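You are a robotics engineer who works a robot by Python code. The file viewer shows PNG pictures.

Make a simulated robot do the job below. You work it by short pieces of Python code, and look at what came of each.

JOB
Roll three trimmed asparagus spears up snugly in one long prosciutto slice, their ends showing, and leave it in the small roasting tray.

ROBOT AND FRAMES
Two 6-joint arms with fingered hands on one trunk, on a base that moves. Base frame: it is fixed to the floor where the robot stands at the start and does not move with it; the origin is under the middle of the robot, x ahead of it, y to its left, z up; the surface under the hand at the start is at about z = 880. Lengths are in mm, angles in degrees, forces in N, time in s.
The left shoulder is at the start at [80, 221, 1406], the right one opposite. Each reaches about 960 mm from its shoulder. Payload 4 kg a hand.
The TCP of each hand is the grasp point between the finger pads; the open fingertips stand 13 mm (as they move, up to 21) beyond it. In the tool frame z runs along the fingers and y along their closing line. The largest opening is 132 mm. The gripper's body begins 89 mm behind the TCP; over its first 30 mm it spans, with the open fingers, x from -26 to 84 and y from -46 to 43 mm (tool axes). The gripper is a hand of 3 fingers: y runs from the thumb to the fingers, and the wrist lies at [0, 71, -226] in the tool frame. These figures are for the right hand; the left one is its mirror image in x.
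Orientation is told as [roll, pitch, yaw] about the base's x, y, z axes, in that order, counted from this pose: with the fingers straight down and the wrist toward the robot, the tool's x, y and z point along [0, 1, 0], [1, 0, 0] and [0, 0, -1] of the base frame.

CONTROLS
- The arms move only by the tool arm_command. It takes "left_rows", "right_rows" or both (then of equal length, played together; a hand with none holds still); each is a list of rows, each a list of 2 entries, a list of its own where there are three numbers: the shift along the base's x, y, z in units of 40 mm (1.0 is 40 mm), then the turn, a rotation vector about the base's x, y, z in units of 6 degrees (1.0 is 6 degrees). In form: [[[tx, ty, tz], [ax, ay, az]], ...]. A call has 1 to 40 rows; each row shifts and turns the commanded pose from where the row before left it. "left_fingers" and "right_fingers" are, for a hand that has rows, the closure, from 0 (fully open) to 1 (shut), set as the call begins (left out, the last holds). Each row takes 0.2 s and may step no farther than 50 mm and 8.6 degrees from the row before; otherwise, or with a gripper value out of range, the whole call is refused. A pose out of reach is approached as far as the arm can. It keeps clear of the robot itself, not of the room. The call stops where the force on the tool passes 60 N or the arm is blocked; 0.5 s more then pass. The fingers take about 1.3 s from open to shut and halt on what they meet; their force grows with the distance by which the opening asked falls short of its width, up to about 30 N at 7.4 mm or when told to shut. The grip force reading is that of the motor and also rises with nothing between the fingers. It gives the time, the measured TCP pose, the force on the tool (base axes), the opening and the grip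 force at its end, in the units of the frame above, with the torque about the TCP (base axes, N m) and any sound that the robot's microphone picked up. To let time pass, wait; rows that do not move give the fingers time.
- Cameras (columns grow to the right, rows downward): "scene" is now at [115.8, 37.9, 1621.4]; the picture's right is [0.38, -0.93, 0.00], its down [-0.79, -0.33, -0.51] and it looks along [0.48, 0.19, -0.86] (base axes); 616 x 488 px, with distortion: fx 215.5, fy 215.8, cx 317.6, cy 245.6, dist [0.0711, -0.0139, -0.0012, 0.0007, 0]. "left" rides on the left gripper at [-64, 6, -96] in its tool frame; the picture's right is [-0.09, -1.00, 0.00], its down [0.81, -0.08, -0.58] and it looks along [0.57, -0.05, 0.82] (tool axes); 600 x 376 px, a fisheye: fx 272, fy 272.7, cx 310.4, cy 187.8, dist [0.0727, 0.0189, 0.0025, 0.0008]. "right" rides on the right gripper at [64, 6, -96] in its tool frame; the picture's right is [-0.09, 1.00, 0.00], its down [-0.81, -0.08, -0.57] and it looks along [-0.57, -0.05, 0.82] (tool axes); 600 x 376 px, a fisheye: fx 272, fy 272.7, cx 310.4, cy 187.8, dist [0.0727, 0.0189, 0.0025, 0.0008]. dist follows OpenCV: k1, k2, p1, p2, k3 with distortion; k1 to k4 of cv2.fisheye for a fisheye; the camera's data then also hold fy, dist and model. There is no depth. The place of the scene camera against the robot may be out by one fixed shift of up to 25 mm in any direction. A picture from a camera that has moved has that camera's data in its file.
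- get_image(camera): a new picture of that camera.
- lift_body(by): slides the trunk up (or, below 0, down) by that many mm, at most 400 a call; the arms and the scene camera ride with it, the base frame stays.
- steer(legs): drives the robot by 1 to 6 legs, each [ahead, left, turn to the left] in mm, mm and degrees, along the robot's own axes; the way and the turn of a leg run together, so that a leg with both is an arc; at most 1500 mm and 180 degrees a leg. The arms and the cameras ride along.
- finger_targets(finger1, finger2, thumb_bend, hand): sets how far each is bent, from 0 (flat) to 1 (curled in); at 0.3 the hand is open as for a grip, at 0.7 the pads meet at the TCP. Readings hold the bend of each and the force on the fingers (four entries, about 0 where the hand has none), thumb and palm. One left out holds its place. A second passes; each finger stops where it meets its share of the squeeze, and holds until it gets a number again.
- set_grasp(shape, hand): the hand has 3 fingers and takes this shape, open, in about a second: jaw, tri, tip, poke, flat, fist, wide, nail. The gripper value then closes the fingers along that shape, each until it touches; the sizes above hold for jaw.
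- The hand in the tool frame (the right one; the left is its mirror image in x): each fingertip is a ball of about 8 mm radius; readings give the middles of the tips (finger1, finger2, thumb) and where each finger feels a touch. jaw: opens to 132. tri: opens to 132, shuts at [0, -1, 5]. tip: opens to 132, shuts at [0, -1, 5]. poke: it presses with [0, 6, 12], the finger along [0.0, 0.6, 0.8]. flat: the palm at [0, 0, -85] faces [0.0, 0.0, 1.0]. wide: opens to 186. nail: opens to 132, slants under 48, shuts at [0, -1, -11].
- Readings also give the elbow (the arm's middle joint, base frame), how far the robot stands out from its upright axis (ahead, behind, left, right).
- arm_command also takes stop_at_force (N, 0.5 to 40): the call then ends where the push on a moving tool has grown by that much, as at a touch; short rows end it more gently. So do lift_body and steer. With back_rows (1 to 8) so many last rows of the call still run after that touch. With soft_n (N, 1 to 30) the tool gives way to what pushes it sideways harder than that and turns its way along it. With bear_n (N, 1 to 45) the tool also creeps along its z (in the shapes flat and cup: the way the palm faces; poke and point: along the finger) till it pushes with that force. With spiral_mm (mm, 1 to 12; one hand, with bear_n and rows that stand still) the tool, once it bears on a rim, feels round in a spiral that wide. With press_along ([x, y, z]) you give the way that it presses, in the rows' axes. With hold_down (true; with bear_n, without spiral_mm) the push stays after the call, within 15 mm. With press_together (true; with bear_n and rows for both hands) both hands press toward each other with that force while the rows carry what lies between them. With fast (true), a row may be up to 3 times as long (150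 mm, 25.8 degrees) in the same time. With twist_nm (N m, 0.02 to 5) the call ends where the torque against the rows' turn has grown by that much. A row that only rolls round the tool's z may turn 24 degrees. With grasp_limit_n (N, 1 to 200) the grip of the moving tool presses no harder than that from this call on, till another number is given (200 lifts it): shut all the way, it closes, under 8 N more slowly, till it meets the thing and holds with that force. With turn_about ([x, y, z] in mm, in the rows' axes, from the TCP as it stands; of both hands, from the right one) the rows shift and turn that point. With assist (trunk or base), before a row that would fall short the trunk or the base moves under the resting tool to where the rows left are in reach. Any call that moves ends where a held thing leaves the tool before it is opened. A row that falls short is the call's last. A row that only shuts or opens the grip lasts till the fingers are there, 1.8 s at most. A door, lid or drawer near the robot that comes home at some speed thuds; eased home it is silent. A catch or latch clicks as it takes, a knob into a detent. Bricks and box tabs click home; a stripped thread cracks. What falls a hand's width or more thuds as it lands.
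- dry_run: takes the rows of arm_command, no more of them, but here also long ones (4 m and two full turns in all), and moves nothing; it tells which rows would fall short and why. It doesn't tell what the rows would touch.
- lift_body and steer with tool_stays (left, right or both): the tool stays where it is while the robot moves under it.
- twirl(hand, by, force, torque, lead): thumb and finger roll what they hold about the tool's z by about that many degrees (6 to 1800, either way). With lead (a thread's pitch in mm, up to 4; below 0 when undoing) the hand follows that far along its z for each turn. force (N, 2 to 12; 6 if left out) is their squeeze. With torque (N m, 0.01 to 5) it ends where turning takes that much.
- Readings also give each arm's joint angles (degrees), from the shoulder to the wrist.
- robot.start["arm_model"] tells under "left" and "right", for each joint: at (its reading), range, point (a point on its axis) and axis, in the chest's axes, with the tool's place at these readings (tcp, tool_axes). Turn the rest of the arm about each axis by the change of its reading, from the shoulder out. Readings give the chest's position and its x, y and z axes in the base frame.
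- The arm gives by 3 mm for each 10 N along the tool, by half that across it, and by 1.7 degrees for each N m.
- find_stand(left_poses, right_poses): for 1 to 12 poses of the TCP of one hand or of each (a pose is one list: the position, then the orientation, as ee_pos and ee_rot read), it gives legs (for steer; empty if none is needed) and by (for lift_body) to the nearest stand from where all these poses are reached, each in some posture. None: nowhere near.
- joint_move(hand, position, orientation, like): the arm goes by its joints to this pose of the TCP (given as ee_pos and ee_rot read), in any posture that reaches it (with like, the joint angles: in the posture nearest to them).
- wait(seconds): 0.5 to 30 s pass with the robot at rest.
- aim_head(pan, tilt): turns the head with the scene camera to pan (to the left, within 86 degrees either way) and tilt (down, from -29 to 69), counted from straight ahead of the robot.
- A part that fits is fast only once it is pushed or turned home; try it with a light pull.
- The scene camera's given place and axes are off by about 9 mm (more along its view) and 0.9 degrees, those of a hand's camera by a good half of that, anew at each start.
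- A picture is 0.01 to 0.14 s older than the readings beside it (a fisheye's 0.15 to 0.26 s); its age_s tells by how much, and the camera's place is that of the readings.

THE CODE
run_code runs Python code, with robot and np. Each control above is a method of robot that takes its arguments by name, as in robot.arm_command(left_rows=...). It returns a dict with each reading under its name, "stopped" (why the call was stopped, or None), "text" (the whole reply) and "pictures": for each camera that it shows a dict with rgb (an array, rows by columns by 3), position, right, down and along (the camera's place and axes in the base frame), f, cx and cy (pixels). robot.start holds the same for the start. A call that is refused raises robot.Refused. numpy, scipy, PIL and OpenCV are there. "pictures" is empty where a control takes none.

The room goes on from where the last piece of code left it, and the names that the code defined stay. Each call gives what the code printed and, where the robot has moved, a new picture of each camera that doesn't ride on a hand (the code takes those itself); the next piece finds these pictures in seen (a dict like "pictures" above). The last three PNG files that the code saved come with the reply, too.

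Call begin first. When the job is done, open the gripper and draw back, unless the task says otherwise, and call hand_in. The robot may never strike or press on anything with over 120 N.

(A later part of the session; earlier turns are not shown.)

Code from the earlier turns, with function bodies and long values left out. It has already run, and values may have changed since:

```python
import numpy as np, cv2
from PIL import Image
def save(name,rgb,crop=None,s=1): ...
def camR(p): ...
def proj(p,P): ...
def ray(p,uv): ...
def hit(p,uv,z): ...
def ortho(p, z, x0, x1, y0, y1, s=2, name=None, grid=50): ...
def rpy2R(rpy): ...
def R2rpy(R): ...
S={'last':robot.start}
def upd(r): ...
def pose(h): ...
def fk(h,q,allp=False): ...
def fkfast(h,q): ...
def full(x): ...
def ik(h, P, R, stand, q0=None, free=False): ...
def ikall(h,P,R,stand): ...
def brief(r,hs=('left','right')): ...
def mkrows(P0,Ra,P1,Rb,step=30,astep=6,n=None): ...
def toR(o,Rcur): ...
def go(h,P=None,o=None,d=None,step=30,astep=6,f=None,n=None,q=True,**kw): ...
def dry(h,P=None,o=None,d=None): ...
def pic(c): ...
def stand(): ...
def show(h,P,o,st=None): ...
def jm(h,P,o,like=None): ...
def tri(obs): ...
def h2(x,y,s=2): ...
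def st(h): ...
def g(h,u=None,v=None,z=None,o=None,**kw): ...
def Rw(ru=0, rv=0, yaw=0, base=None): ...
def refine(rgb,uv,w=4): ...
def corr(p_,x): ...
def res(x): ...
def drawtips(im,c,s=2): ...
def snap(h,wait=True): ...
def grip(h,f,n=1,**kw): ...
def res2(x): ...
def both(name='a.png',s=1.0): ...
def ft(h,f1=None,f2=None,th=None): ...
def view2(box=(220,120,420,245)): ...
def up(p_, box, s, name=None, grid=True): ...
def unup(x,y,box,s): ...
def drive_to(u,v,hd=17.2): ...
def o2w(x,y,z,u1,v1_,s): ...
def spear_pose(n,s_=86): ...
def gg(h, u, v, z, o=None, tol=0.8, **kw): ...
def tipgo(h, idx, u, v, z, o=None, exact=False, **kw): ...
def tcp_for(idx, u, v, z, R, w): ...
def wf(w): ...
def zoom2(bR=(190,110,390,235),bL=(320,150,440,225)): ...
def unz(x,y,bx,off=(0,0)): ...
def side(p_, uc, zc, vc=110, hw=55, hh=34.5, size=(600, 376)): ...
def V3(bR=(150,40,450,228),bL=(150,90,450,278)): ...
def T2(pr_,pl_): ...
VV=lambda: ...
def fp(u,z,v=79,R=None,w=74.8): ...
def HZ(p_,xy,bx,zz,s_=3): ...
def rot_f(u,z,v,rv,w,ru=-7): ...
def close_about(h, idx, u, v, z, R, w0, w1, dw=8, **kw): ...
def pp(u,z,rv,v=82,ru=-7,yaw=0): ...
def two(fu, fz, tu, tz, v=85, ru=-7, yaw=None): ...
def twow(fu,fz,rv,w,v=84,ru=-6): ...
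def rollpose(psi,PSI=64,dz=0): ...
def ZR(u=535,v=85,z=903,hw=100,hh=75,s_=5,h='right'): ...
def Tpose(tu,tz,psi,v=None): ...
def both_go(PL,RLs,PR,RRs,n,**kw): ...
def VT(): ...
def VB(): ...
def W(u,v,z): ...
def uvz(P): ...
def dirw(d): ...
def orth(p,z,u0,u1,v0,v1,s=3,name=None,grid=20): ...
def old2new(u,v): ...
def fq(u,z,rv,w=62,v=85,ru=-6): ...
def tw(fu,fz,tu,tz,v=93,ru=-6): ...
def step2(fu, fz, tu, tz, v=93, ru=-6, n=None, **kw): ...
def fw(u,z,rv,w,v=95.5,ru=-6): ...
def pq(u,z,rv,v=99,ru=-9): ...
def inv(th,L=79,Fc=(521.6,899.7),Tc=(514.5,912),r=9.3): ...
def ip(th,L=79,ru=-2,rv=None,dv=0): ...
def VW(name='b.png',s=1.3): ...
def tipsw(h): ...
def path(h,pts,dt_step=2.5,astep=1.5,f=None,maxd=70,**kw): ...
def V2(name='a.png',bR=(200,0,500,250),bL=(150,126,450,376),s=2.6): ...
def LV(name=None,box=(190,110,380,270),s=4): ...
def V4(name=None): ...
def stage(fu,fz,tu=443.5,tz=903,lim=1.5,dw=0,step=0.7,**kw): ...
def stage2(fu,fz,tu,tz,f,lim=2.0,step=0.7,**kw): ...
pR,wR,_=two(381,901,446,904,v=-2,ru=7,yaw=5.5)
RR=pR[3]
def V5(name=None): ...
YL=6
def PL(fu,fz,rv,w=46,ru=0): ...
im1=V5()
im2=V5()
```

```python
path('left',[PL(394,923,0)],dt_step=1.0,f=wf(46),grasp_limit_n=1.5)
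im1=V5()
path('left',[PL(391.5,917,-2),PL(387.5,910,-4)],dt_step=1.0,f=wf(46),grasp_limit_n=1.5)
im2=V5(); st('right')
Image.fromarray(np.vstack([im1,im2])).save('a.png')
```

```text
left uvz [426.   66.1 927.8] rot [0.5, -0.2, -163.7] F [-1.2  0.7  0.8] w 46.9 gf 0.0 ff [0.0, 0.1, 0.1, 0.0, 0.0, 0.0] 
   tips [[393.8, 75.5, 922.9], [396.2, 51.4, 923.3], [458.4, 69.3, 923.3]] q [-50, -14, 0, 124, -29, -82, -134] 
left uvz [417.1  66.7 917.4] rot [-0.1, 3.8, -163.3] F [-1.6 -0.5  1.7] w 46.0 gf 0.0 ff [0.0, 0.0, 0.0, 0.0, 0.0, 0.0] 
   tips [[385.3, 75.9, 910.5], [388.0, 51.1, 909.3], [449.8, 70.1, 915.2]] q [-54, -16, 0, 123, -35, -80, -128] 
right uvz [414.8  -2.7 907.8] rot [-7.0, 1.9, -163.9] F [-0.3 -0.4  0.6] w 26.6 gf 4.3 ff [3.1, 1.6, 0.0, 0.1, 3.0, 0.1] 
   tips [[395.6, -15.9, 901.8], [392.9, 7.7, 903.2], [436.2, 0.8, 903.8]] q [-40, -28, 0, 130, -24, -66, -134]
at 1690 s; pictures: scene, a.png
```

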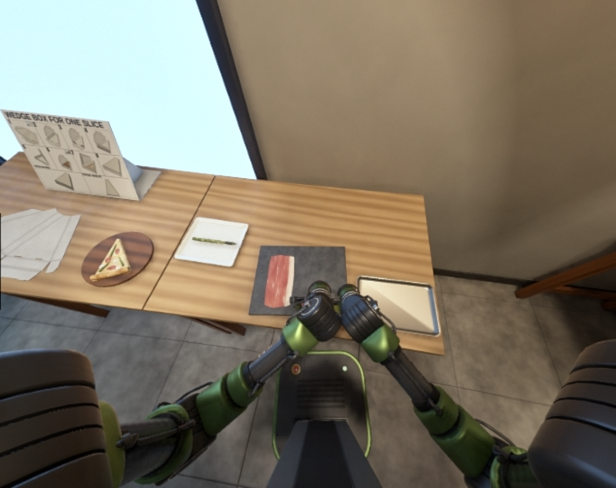

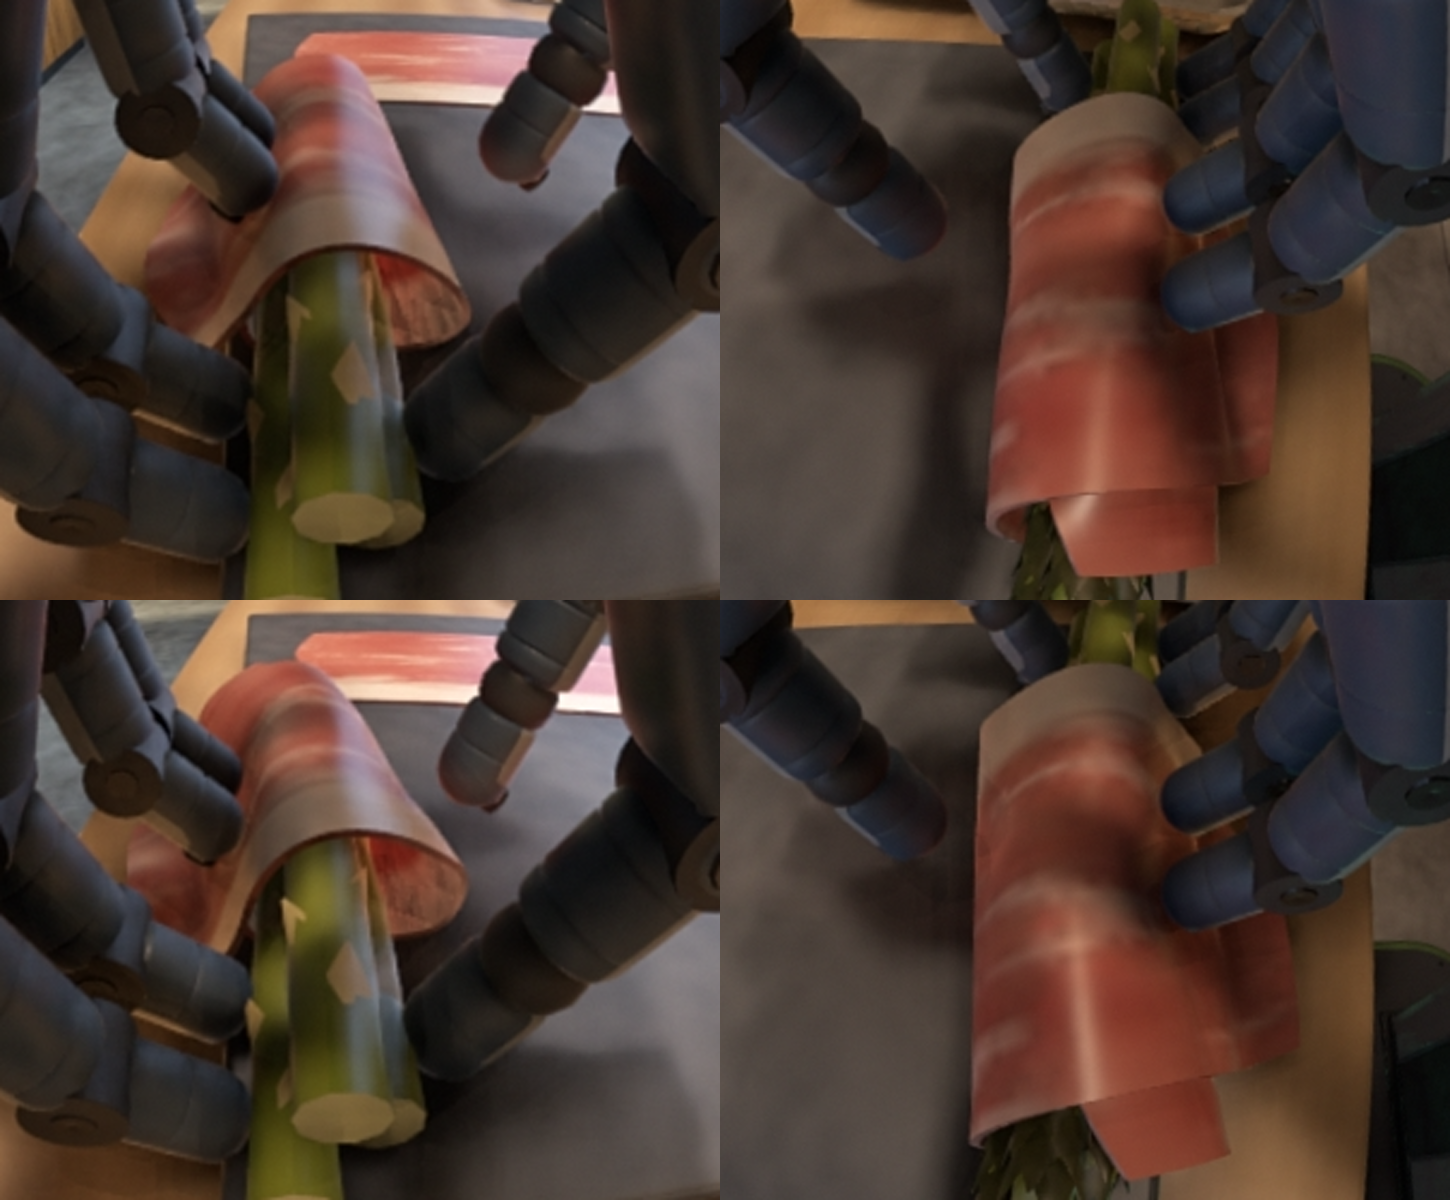

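```python
b=S['L']; a=S['R']
Image.fromarray(np.hstack([up(a,(140,0,420,280),3),cv2.resize(up(b,(190,96,470,376),1),(840,840),interpolation=cv2.INTER_CUBIC)])).save('a.png')
Image.fromarray(orth(b,903,350,460,-50,170,4.5)).save('b.png')
```

```text
at 1690 s; pictures: a.png, b.png
```

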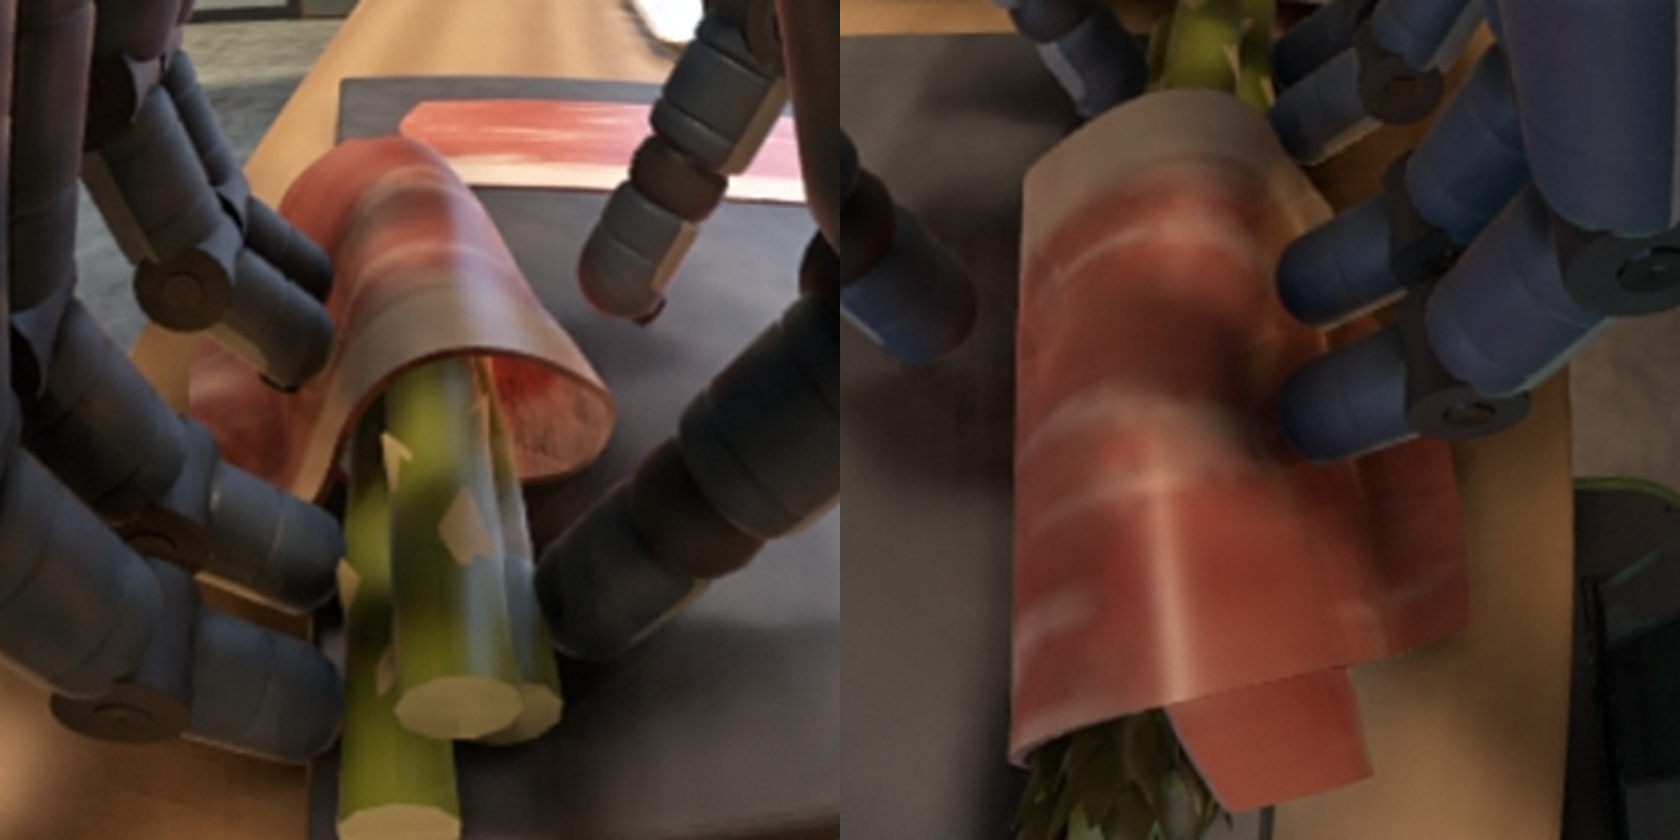

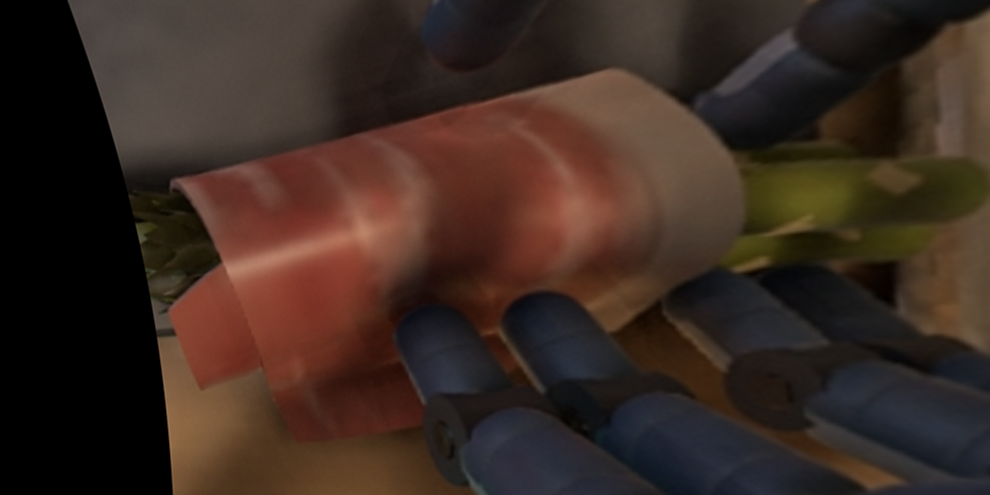

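```python
path('left',[PL(391.5,916,-2),PL(395,922,0)],dt_step=1.0,f=wf(46),grasp_limit_n=1.5)
im1=V5()
path('left',[PL(387,928,0)],dt_step=1.5,f=wf(46))
im2=V5(); st('right')
Image.fromarray(np.vstack([im1,im2])).save('a.png')
Image.fromarray(orth(S['L'],903,350,460,-50,170,4.5)).save('b.png')
```

```text
left uvz [426.2  66.7 926.1] rot [-0.1, 0.3, -163.8] F [-0.5  0.6  0.3] w 46.4 gf 0.1 ff [0.0, 0.0, 0.1, 0.0, 0.0, 0.0] 
   tips [[394.1, 76.2, 921.1], [397.3, 51.8, 921.0], [458.7, 69.9, 921.9]] q [-51, -14, 0, 124, -30, -82, -134] 
left uvz [416.5  66.1 934.8] rot [0.0, 0.2, -163.4] F [ 0.  -1.4  0.1] w 46.4 gf 0.0 ff [0.1, 0.0, 0.1, 0.1, 0.1, 0.1] 
   tips [[384.4, 75.3, 929.8], [387.0, 51.8, 928.9], [448.9, 69.4, 930.5]] q [-52, -14, 0, 125, -31, -84, -133] 
right uvz [415.   -2.7 907.8] rot [-7.0, 1.8, -163.8] F [0.  0.1 1.6] w 26.2 gf 4.4 ff [3.2, 1.6, 0.0, 0.1, 3.1, 0.0] 
   tips [[395.8, -15.9, 901.8], [393.0, 7.6, 903.2], [436.4, 0.8, 903.8]] q [-40, -28, 0, 130, -24, -66, -134]
at 1701 s; pictures: scene, a.png, b.png
```

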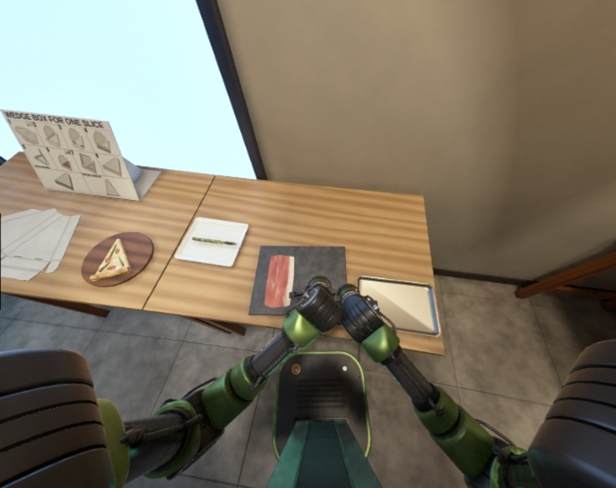

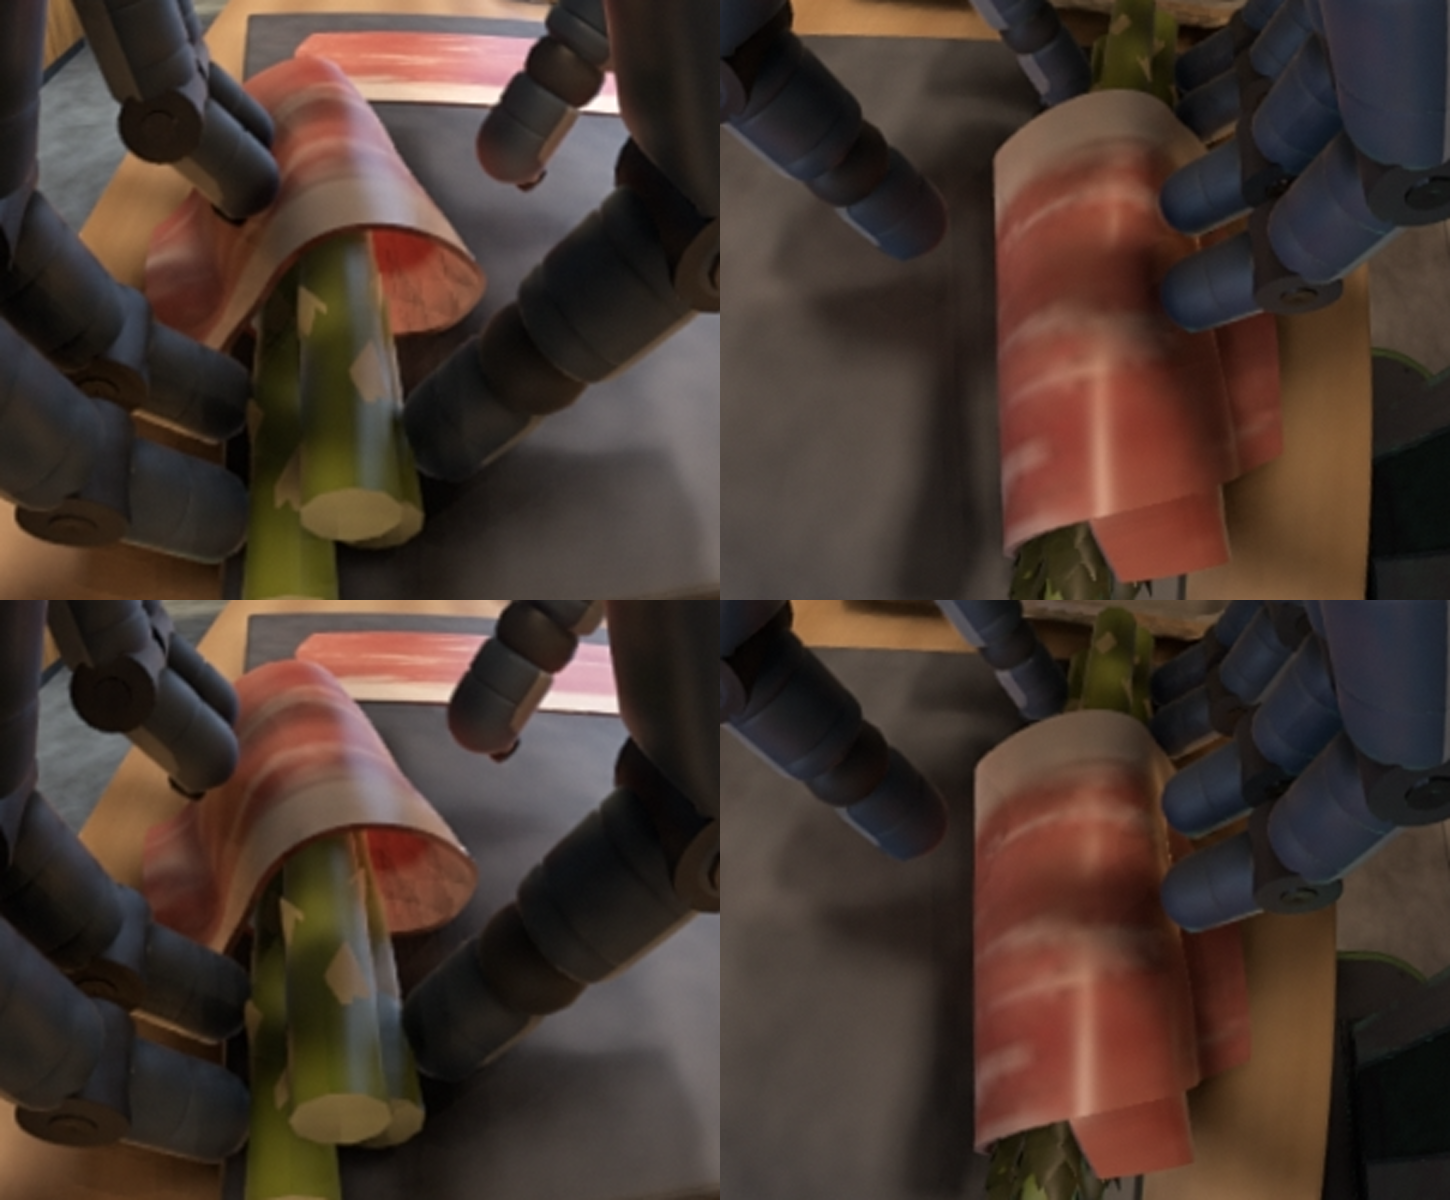

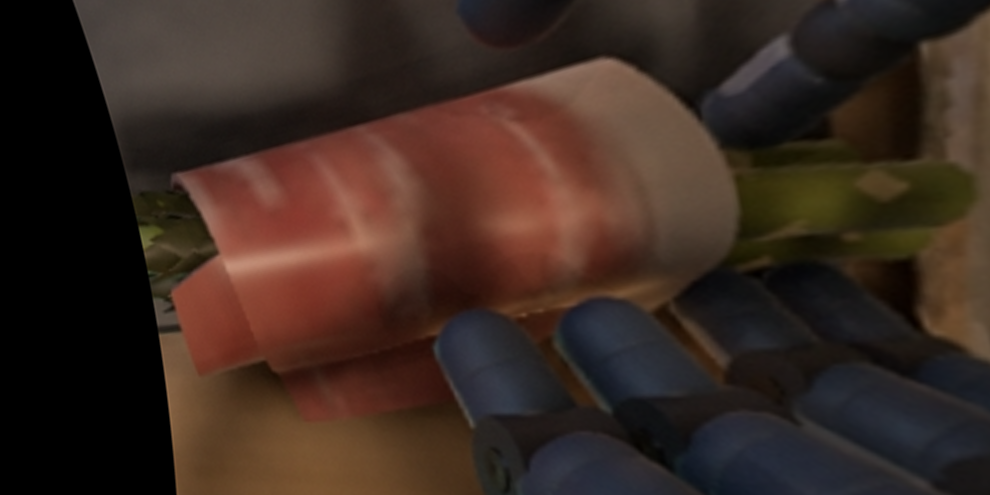

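```python
def PL(fu,fz,rv,w=46,ru=0,v=63.5):
    R=Rw(ru,rv,YL); return (*tcp_for('f',fu,v,fz,R,w),R)
path('left',[PL(375,936,0,60,v=80),PL(358,925,0,60,v=97)],dt_step=3,f=wf(60))
path('left',[PL(358,904,-2,60,v=97)],dt_step=2,f=wf(60),stop_at_force=3)
im1=V5()
path('left',[PL(377,904,-2,60,v=98)],dt_step=1.2,f=wf(60))
im2=V5(); st('right')
Image.fromarray(np.vstack([im1,im2])).save('a.png')
Image.fromarray(orth(S['L'],903,350,460,-20,200,4.5)).save('b.png')
```

```text
left uvz [397.  101.5 929.8] rot [-0.1, -0.4, -163.3] F [ 0.2 -0.1  0.1] w 59.8 gf 0.0 ff [0.0, 0.0, 0.1, 0.1, 0.1, 0.0] 
   tips [[357.8, 109.4, 924.8], [360.4, 85.3, 924.5], [435.9, 105.6, 925.8]] q [-49, -20, 0, 129, -29, -82, -134] 
left uvz [397.  100.  911.6] rot [0.1, 2.1, -163.7] F [-0.2  0.2 -0.4] w 59.9 gf 0.0 ff [0.0, 0.0, 0.0, 0.1, 0.0, 0.0] 
   tips [[358.0, 108.2, 904.9], [360.5, 84.0, 904.7], [436.0, 103.8, 909.3]] q [-51, -22, 0, 127, -32, -77, -130] 
left uvz [413.1 102.  910.3] rot [0.1, 2.1, -163.3] F [-0.   0.5  0.9] w 59.9 gf 0.1 ff [0.1, 0.0, 0.0, 0.1, 0.0, 0.0] 
   tips [[374.1, 109.9, 903.6], [376.8, 85.8, 903.4], [452.1, 106.1, 908.0]] q [-48, -20, 0, 125, -31, -76, -133] 
right uvz [414.9  -2.7 908.1] rot [-7.0, 1.8, -163.8] F [-0.9  0.4  1.5] w 25.7 gf 3.8 ff [4.0, 1.7, 0.1, 0.1, 3.2, 0.0] 
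   tips [[395.7, -15.9, 902.1], [392.9, 7.6, 903.5], [436.3, 0.8, 904.1]] q [-40, -28, 0, 130, -24, -66, -134]
at 1715 s; pictures: scene, a.png, b.png
```

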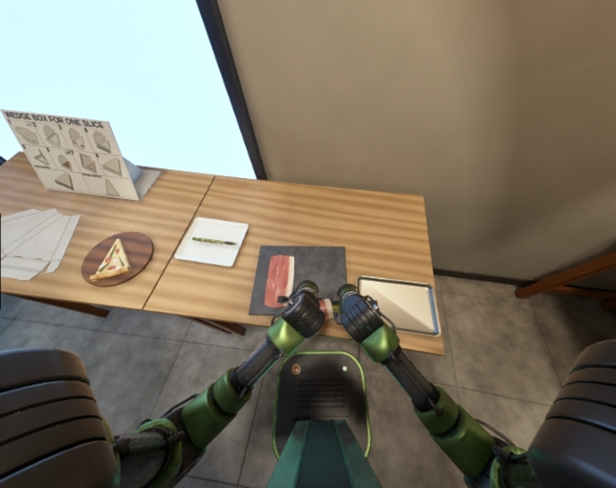

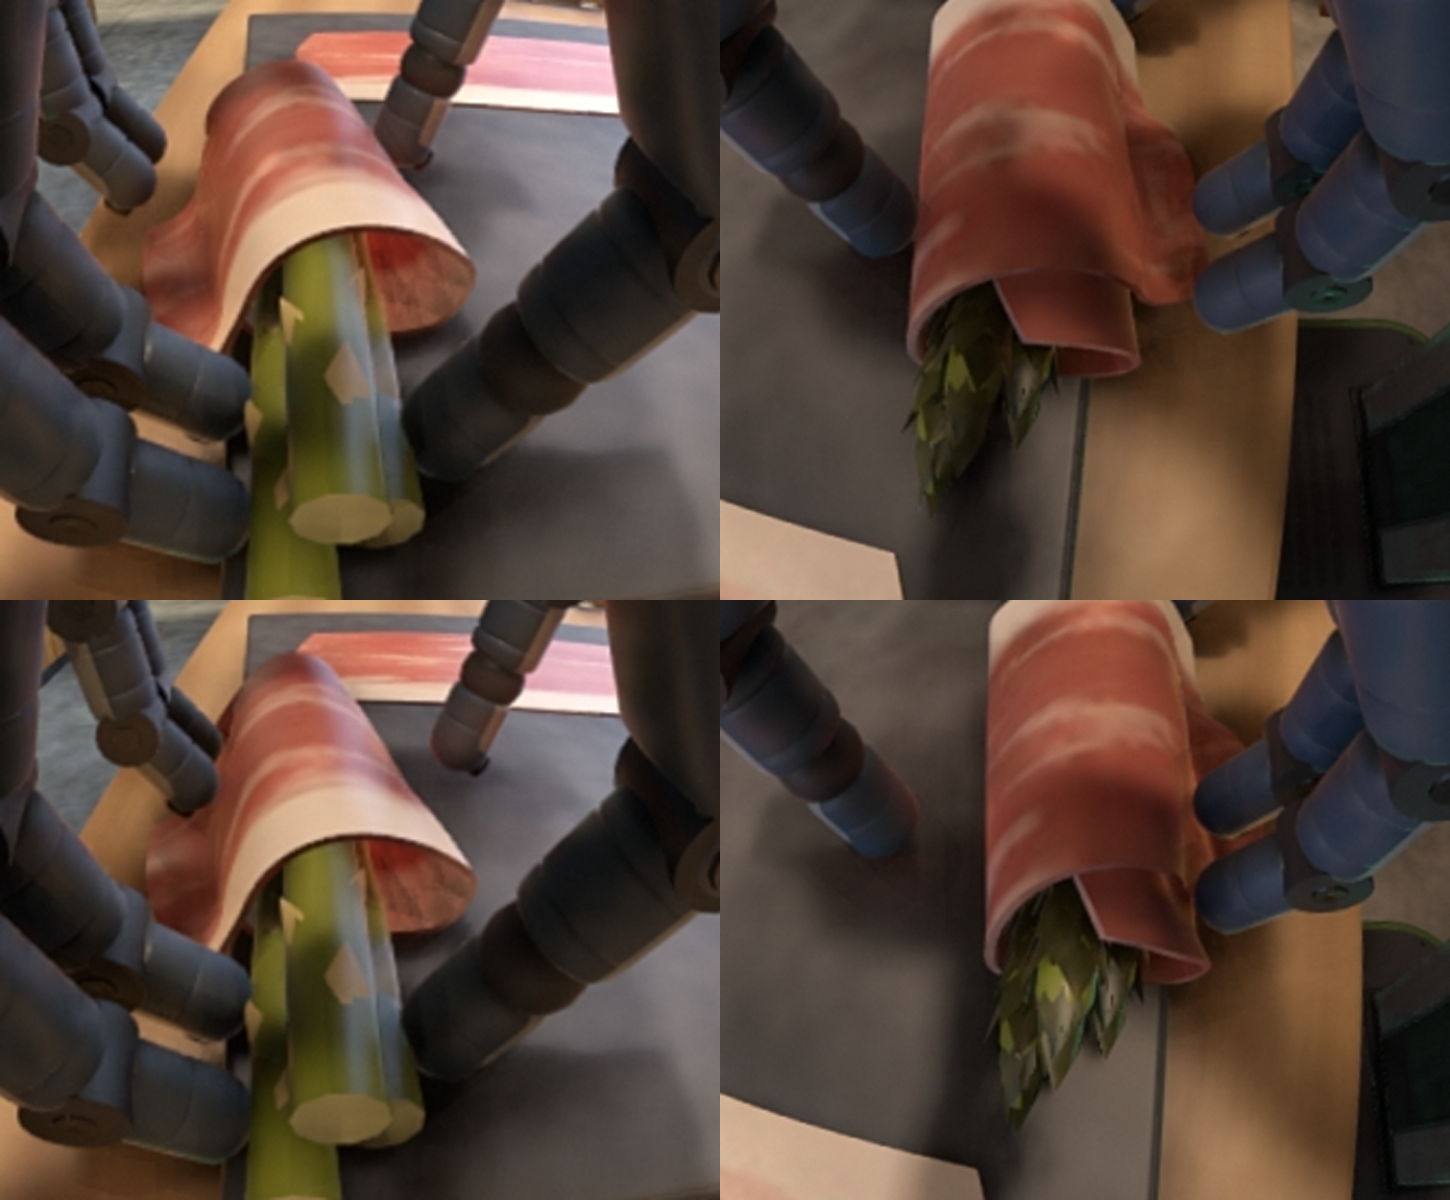

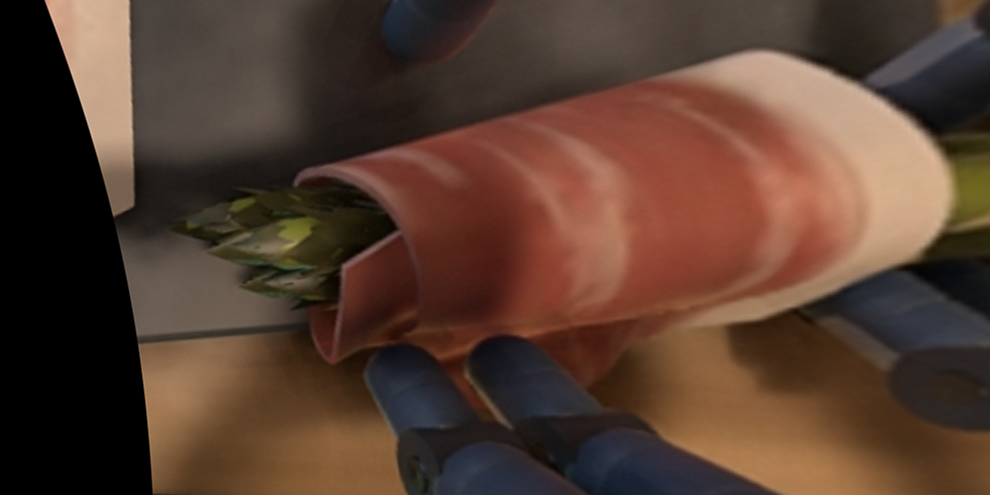

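```python
YL=5
path('left',[PL(382,902,-2,60,v=98)],dt_step=1.0,f=wf(60),grasp_limit_n=1.2)
im1=V5()
path('left',[PL(384.5,908.5,-1,60,v=98),PL(388.5,915,0,60,v=98)],dt_step=1.0,f=wf(60),grasp_limit_n=1.2)
im2=V5(); st('right')
Image.fromarray(np.vstack([im1,im2])).save('a.png')
Image.fromarray(orth(S['L'],903,350,460,-20,200,4.5)).save('b.png')
```

```text
left uvz [418.3 101.6 908.8] rot [0.2, 2.0, -164.4] F [-1.7  0.1  0.7] w 60.0 gf 0.1 ff [0.1, 0.0, 0.0, 0.2, 0.0, 0.0] 
   tips [[379.5, 110.3, 902.1], [381.7, 86.1, 902.0], [457.4, 105.0, 906.5]] q [-47, -20, 0, 125, -30, -75, -134] 
left uvz [429.3 102.2 918.3] rot [0.2, -0.2, -164.5] F [-0.8 -1.1  0.1] w 59.8 gf 0.1 ff [0.0, 0.0, 0.1, 0.0, 0.0, 0.0] 
   tips [[389.8, 111.3, 913.3], [392.4, 86.7, 913.0], [468.3, 105.5, 914.5]] q [-44, -17, 0, 125, -26, -78, -139] 
right uvz [415.   -2.7 907.8] rot [-7.0, 1.9, -163.9] F [-0.1 -0.6  1.4] w 26.3 gf 3.8 ff [3.5, 1.0, 0.0, 0.0, 3.4, 0.0] 
   tips [[395.8, -15.9, 901.8], [393.1, 7.6, 903.2], [436.4, 0.8, 903.8]] q [-40, -28, 0, 130, -24, -66, -134]
at 1725 s; pictures: scene, a.png, b.png
```

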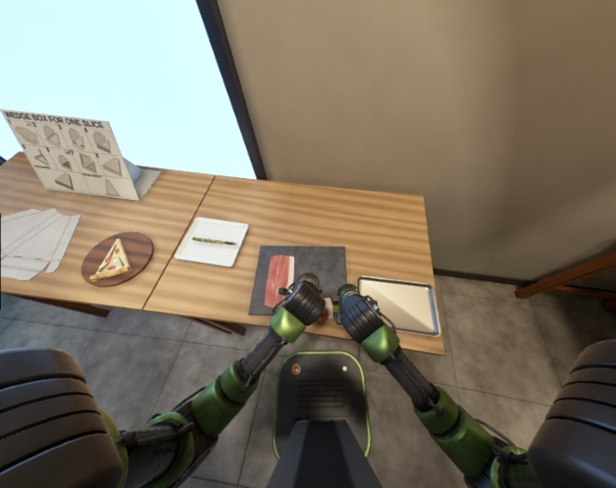

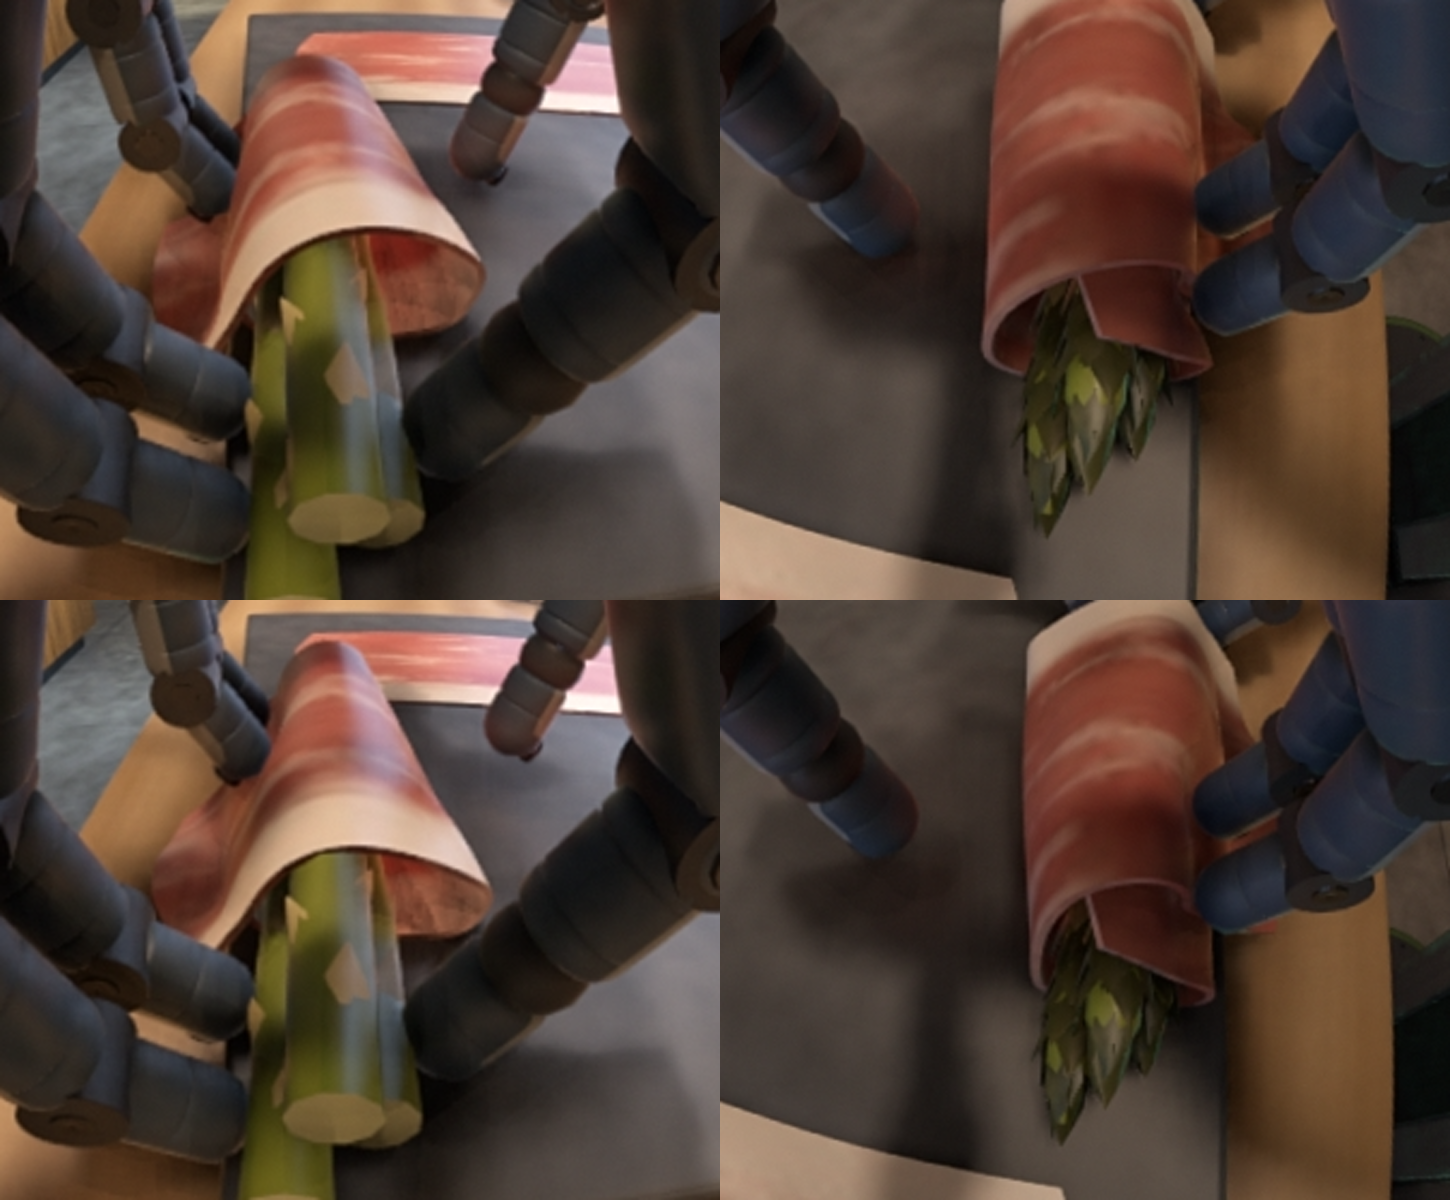

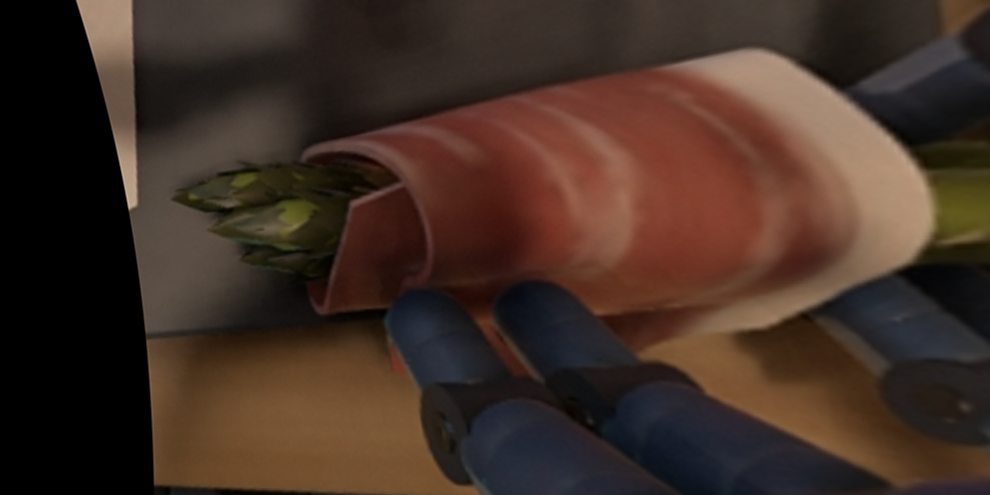

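```python
YL=4; VL=63
def TW(fu,fz,tu,tz,w=None):
    p,w2,rv_=two(fu,fz,tu,tz,v=VL,ru=0,yaw=YL)
    if w is not None and abs(w-w2)>0.3:
        R=p[3]; p=(*tcp_for('f',fu,VL-0.07*(tu-fu)/2,fz,R,w),R); w2=w
    return p,w2,rv_
for th in [(456,903.5),(446,903.5),(438,906),(433,914),(427.5,923),(420.5,927.5)]:
    p,w2,rv_=TW(386.5,904,*th); print(np.round(p[:3],1),round(w2,1),round(rv_,1))
dry('left',W(*p[:3]),p[3])
path('left',[PL(378,915,0,66,v=96)],dt_step=2,f=wf(66))
path('left',[PL(376,915,0,66,v=61)],dt_step=3,f=wf(66))
path('left',[PL(378,904,1,66,v=61),PL(385.5,904,1,66,v=61)],dt_step=1.2,f=wf(66),stop_at_force=3)
V5('a.png');
```

```text
[421.   63.  908.3] 53.1 1.2
[416.1  63.  908.3] 43.1 1.4
[411.9  63.  909.5] 35.1 -1.1
[408.6  62.9 913.4] 31.2 -10.9
[404.9  62.9 917.5] 28.8 -23.6
[400.8  62.8 919.3] 24.9 -33.3
every row is in reach
left fingertips at the last pose, as now bent (base frame): [[324.0, 203.0, 894.0], [330.0, 180.0, 894.0], [388.0, 207.0, 937.0]]
left uvz [418.5  97.1 918.4] rot [-0.4, -0.2, -165.5] F [-0.1 -0.3 -0.2] w 65.7 gf 0.1 ff [0.0, 0.0, 0.0, 0.1, 0.0, 0.0] 
   tips [[376.4, 106.0, 913.7], [378.0, 82.0, 914.0], [459.9, 100.1, 914.0]] q [-47, -18, 0, 126, -27, -78, -138] 
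left uvz [416.7  65.3 920.5] rot [0.0, 0.1, -165.4] F [-0.5  0.5  0.2] w 65.7 gf 0.0 ff [0.0, 0.0, 0.0, 0.1, 0.1, 0.0] 
   tips [[374.5, 74.1, 915.5], [376.3, 50.1, 915.9], [458.1, 68.4, 916.3]] q [-52, -15, 0, 124, -30, -81, -133] 
left uvz [426.5  63.5 907.2] rot [0.0, -0.8, -165.5] F [-0.8  0.7  0.7] w 66.1 gf 0.1 ff [0.0, 0.1, 0.1, 0.1, 0.0, 0.0] 
   tips [[384.3, 72.4, 902.9], [386.0, 48.3, 903.3], [467.8, 66.5, 902.3]] q [-50, -14, 0, 120, -28, -79, -134]
at 1737 s; pictures: scene, a.png
```

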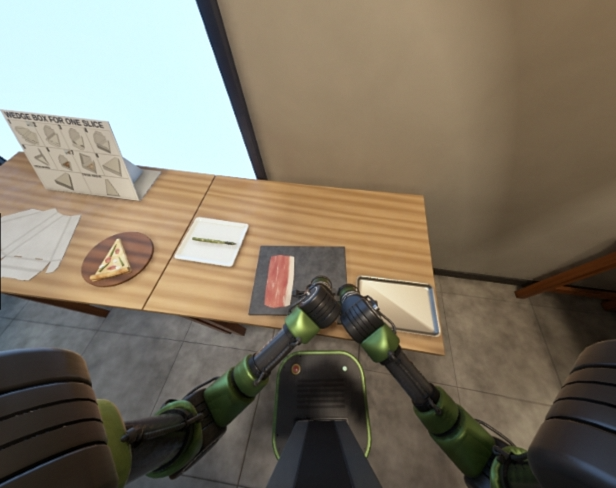

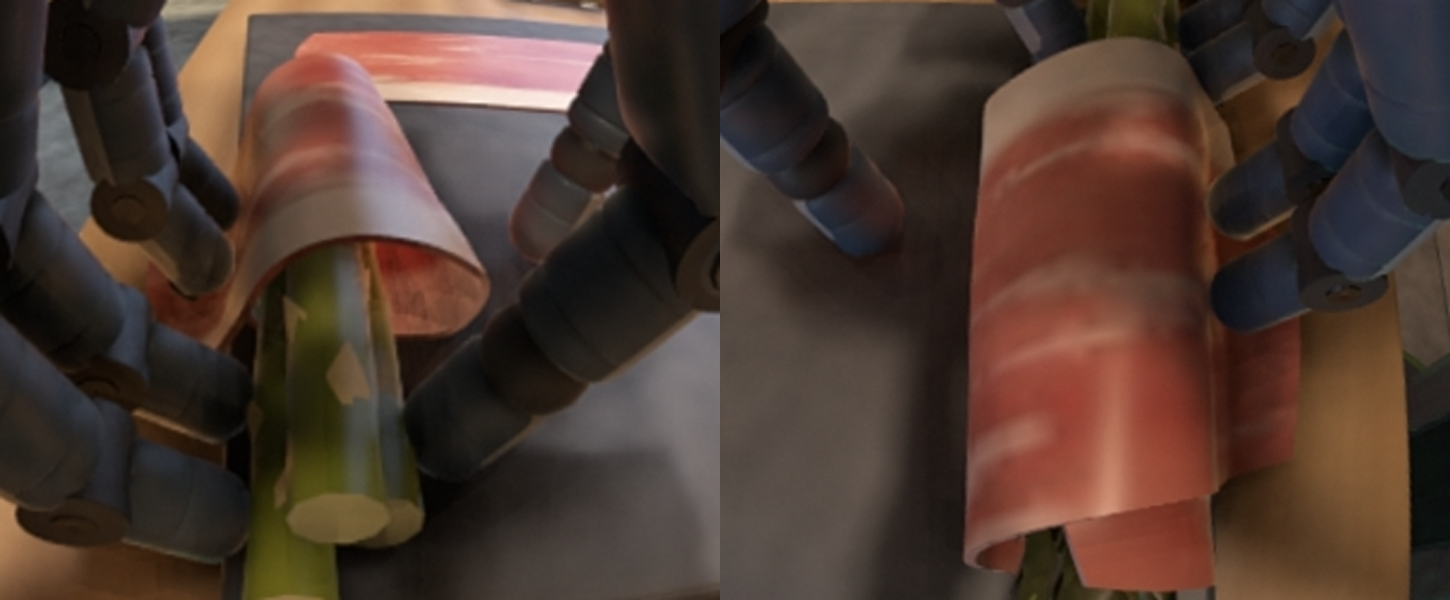

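```python
def ST(fu,fz,tu,tz,w=None,lim=1.5,step=1.5,astep=2,n=2):
    p,w2,rv_=TW(fu,fz,tu,tz,w)
    P0,Ra=pose('left'); rows=mkrows(P0,Ra,W(*p[:3]),p[3],step,astep)
    rows=rows+[[[0,0,0],[0,0,0]]]*n
    r=upd(robot.arm_command(left_rows=rows[:40],left_fingers=float(wf(w2)),grasp_limit_n=lim))
    if r['stopped']: print(r['stopped'])
    st('left')
VL=62
for tu in (462,456,451,446,441.5):
    ST(385.7,903.7,tu,903,step=3,n=1)
im1=V5()
ST(386,903.7,437.5,906)
ST(386,903.7,433,914)
im2=V5(); st('right')
Image.fromarray(np.vstack([im1,im2])).save('a.png')
```

```text
left uvz [423.6  62.9 909.3] rot [0.2, -1.3, -166.0] F [ 0.4 -0.4  0.1] w 61.2 gf 0.1 ff [0.0, 0.0, 0.0, 0.2, 0.0, 0.0] 
   tips [[384.6, 72.6, 905.4], [384.7, 48.3, 904.7], [462.3, 64.9, 904.8]] q [-50, -14, 0, 121, -28, -80, -135] 
left uvz [420.2  60.1 907.8] rot [0.0, -1.4, -165.5] F [-0.3  0.7  0.9] w 53.7 gf 0.0 ff [0.0, 0.0, 0.1, 0.0, 0.6, 0.0] 
   tips [[383.2, 69.5, 903.9], [384.4, 45.3, 904.4], [456.0, 62.7, 902.3]] q [-51, -14, 0, 121, -28, -80, -134] 
left uvz [417.7  62.4 907.5] rot [0.0, -1.5, -165.5] F [-0.3 -0.6  0.6] w 49.6 gf 0.1 ff [0.1, 0.0, 0.1, 0.0, 0.4, 0.0] 
   tips [[382.7, 72.0, 903.2], [384.2, 48.8, 903.8], [450.7, 64.9, 902.7]] q [-51, -14, 0, 121, -28, -80, -134] 
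left uvz [416.   62.8 908.7] rot [0.1, -1.9, -165.5] F [ 0.1 -0.3 -0.3] w 44.0 gf 1.2 ff [0.0, 0.1, 0.1, 0.1, 0.1, 0.0] 
   tips [[384.3, 72.9, 905.0], [385.7, 48.4, 904.7], [447.4, 64.8, 902.7]] q [-51, -14, 0, 121, -28, -81, -134] 
left uvz [412.9  62.8 907.5] rot [0.0, -1.4, -165.5] F [-0.3 -0.1  0. ] w 37.7 gf 0.7 ff [0.0, 0.0, 0.0, 0.1, 0.1, 0.0] 
   tips [[383.5, 73.1, 903.2], [385.9, 48.4, 902.3], [441.1, 64.5, 902.6]] q [-52, -15, 0, 121, -29, -80, -133] 
left uvz [413.2  61.4 909.7] rot [-0.1, 1.1, -165.1] F [-1.1 -0.7  0. ] w 35.4 gf 0.0 ff [0.0, 0.1, 0.0, 0.1, 0.1, 0.0] 
   tips [[387.1, 71.5, 903.6], [387.7, 47.2, 903.9], [440.8, 63.4, 906.5]] q [-54, -16, 0, 122, -32, -80, -130] 
left uvz [407.6  61.4 913.2] rot [-0.2, 11.5, -165.8] F [0.3 0.2 0.1] w 30.9 gf 0.8 ff [0.0, 0.0, 0.0, 0.1, 0.0, 0.0] 
   tips [[385.1, 72.1, 904.0], [385.5, 48.2, 903.2], [432.1, 63.0, 913.5]] q [-62, -20, 0, 123, -44, -75, -121] 
right uvz [414.9  -2.7 907.8] rot [-7.0, 1.8, -163.9] F [-0.1 -0.4  1.4] w 26.1 gf 3.8 ff [3.5, 1.2, 0.0, 0.0, 3.2, 0.1] 
   tips [[395.7, -15.9, 901.8], [393.0, 7.7, 903.2], [436.3, 0.8, 903.8]] q [-40, -28, 0, 130, -24, -66, -134]
at 1750 s; pictures: scene, a.png
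```

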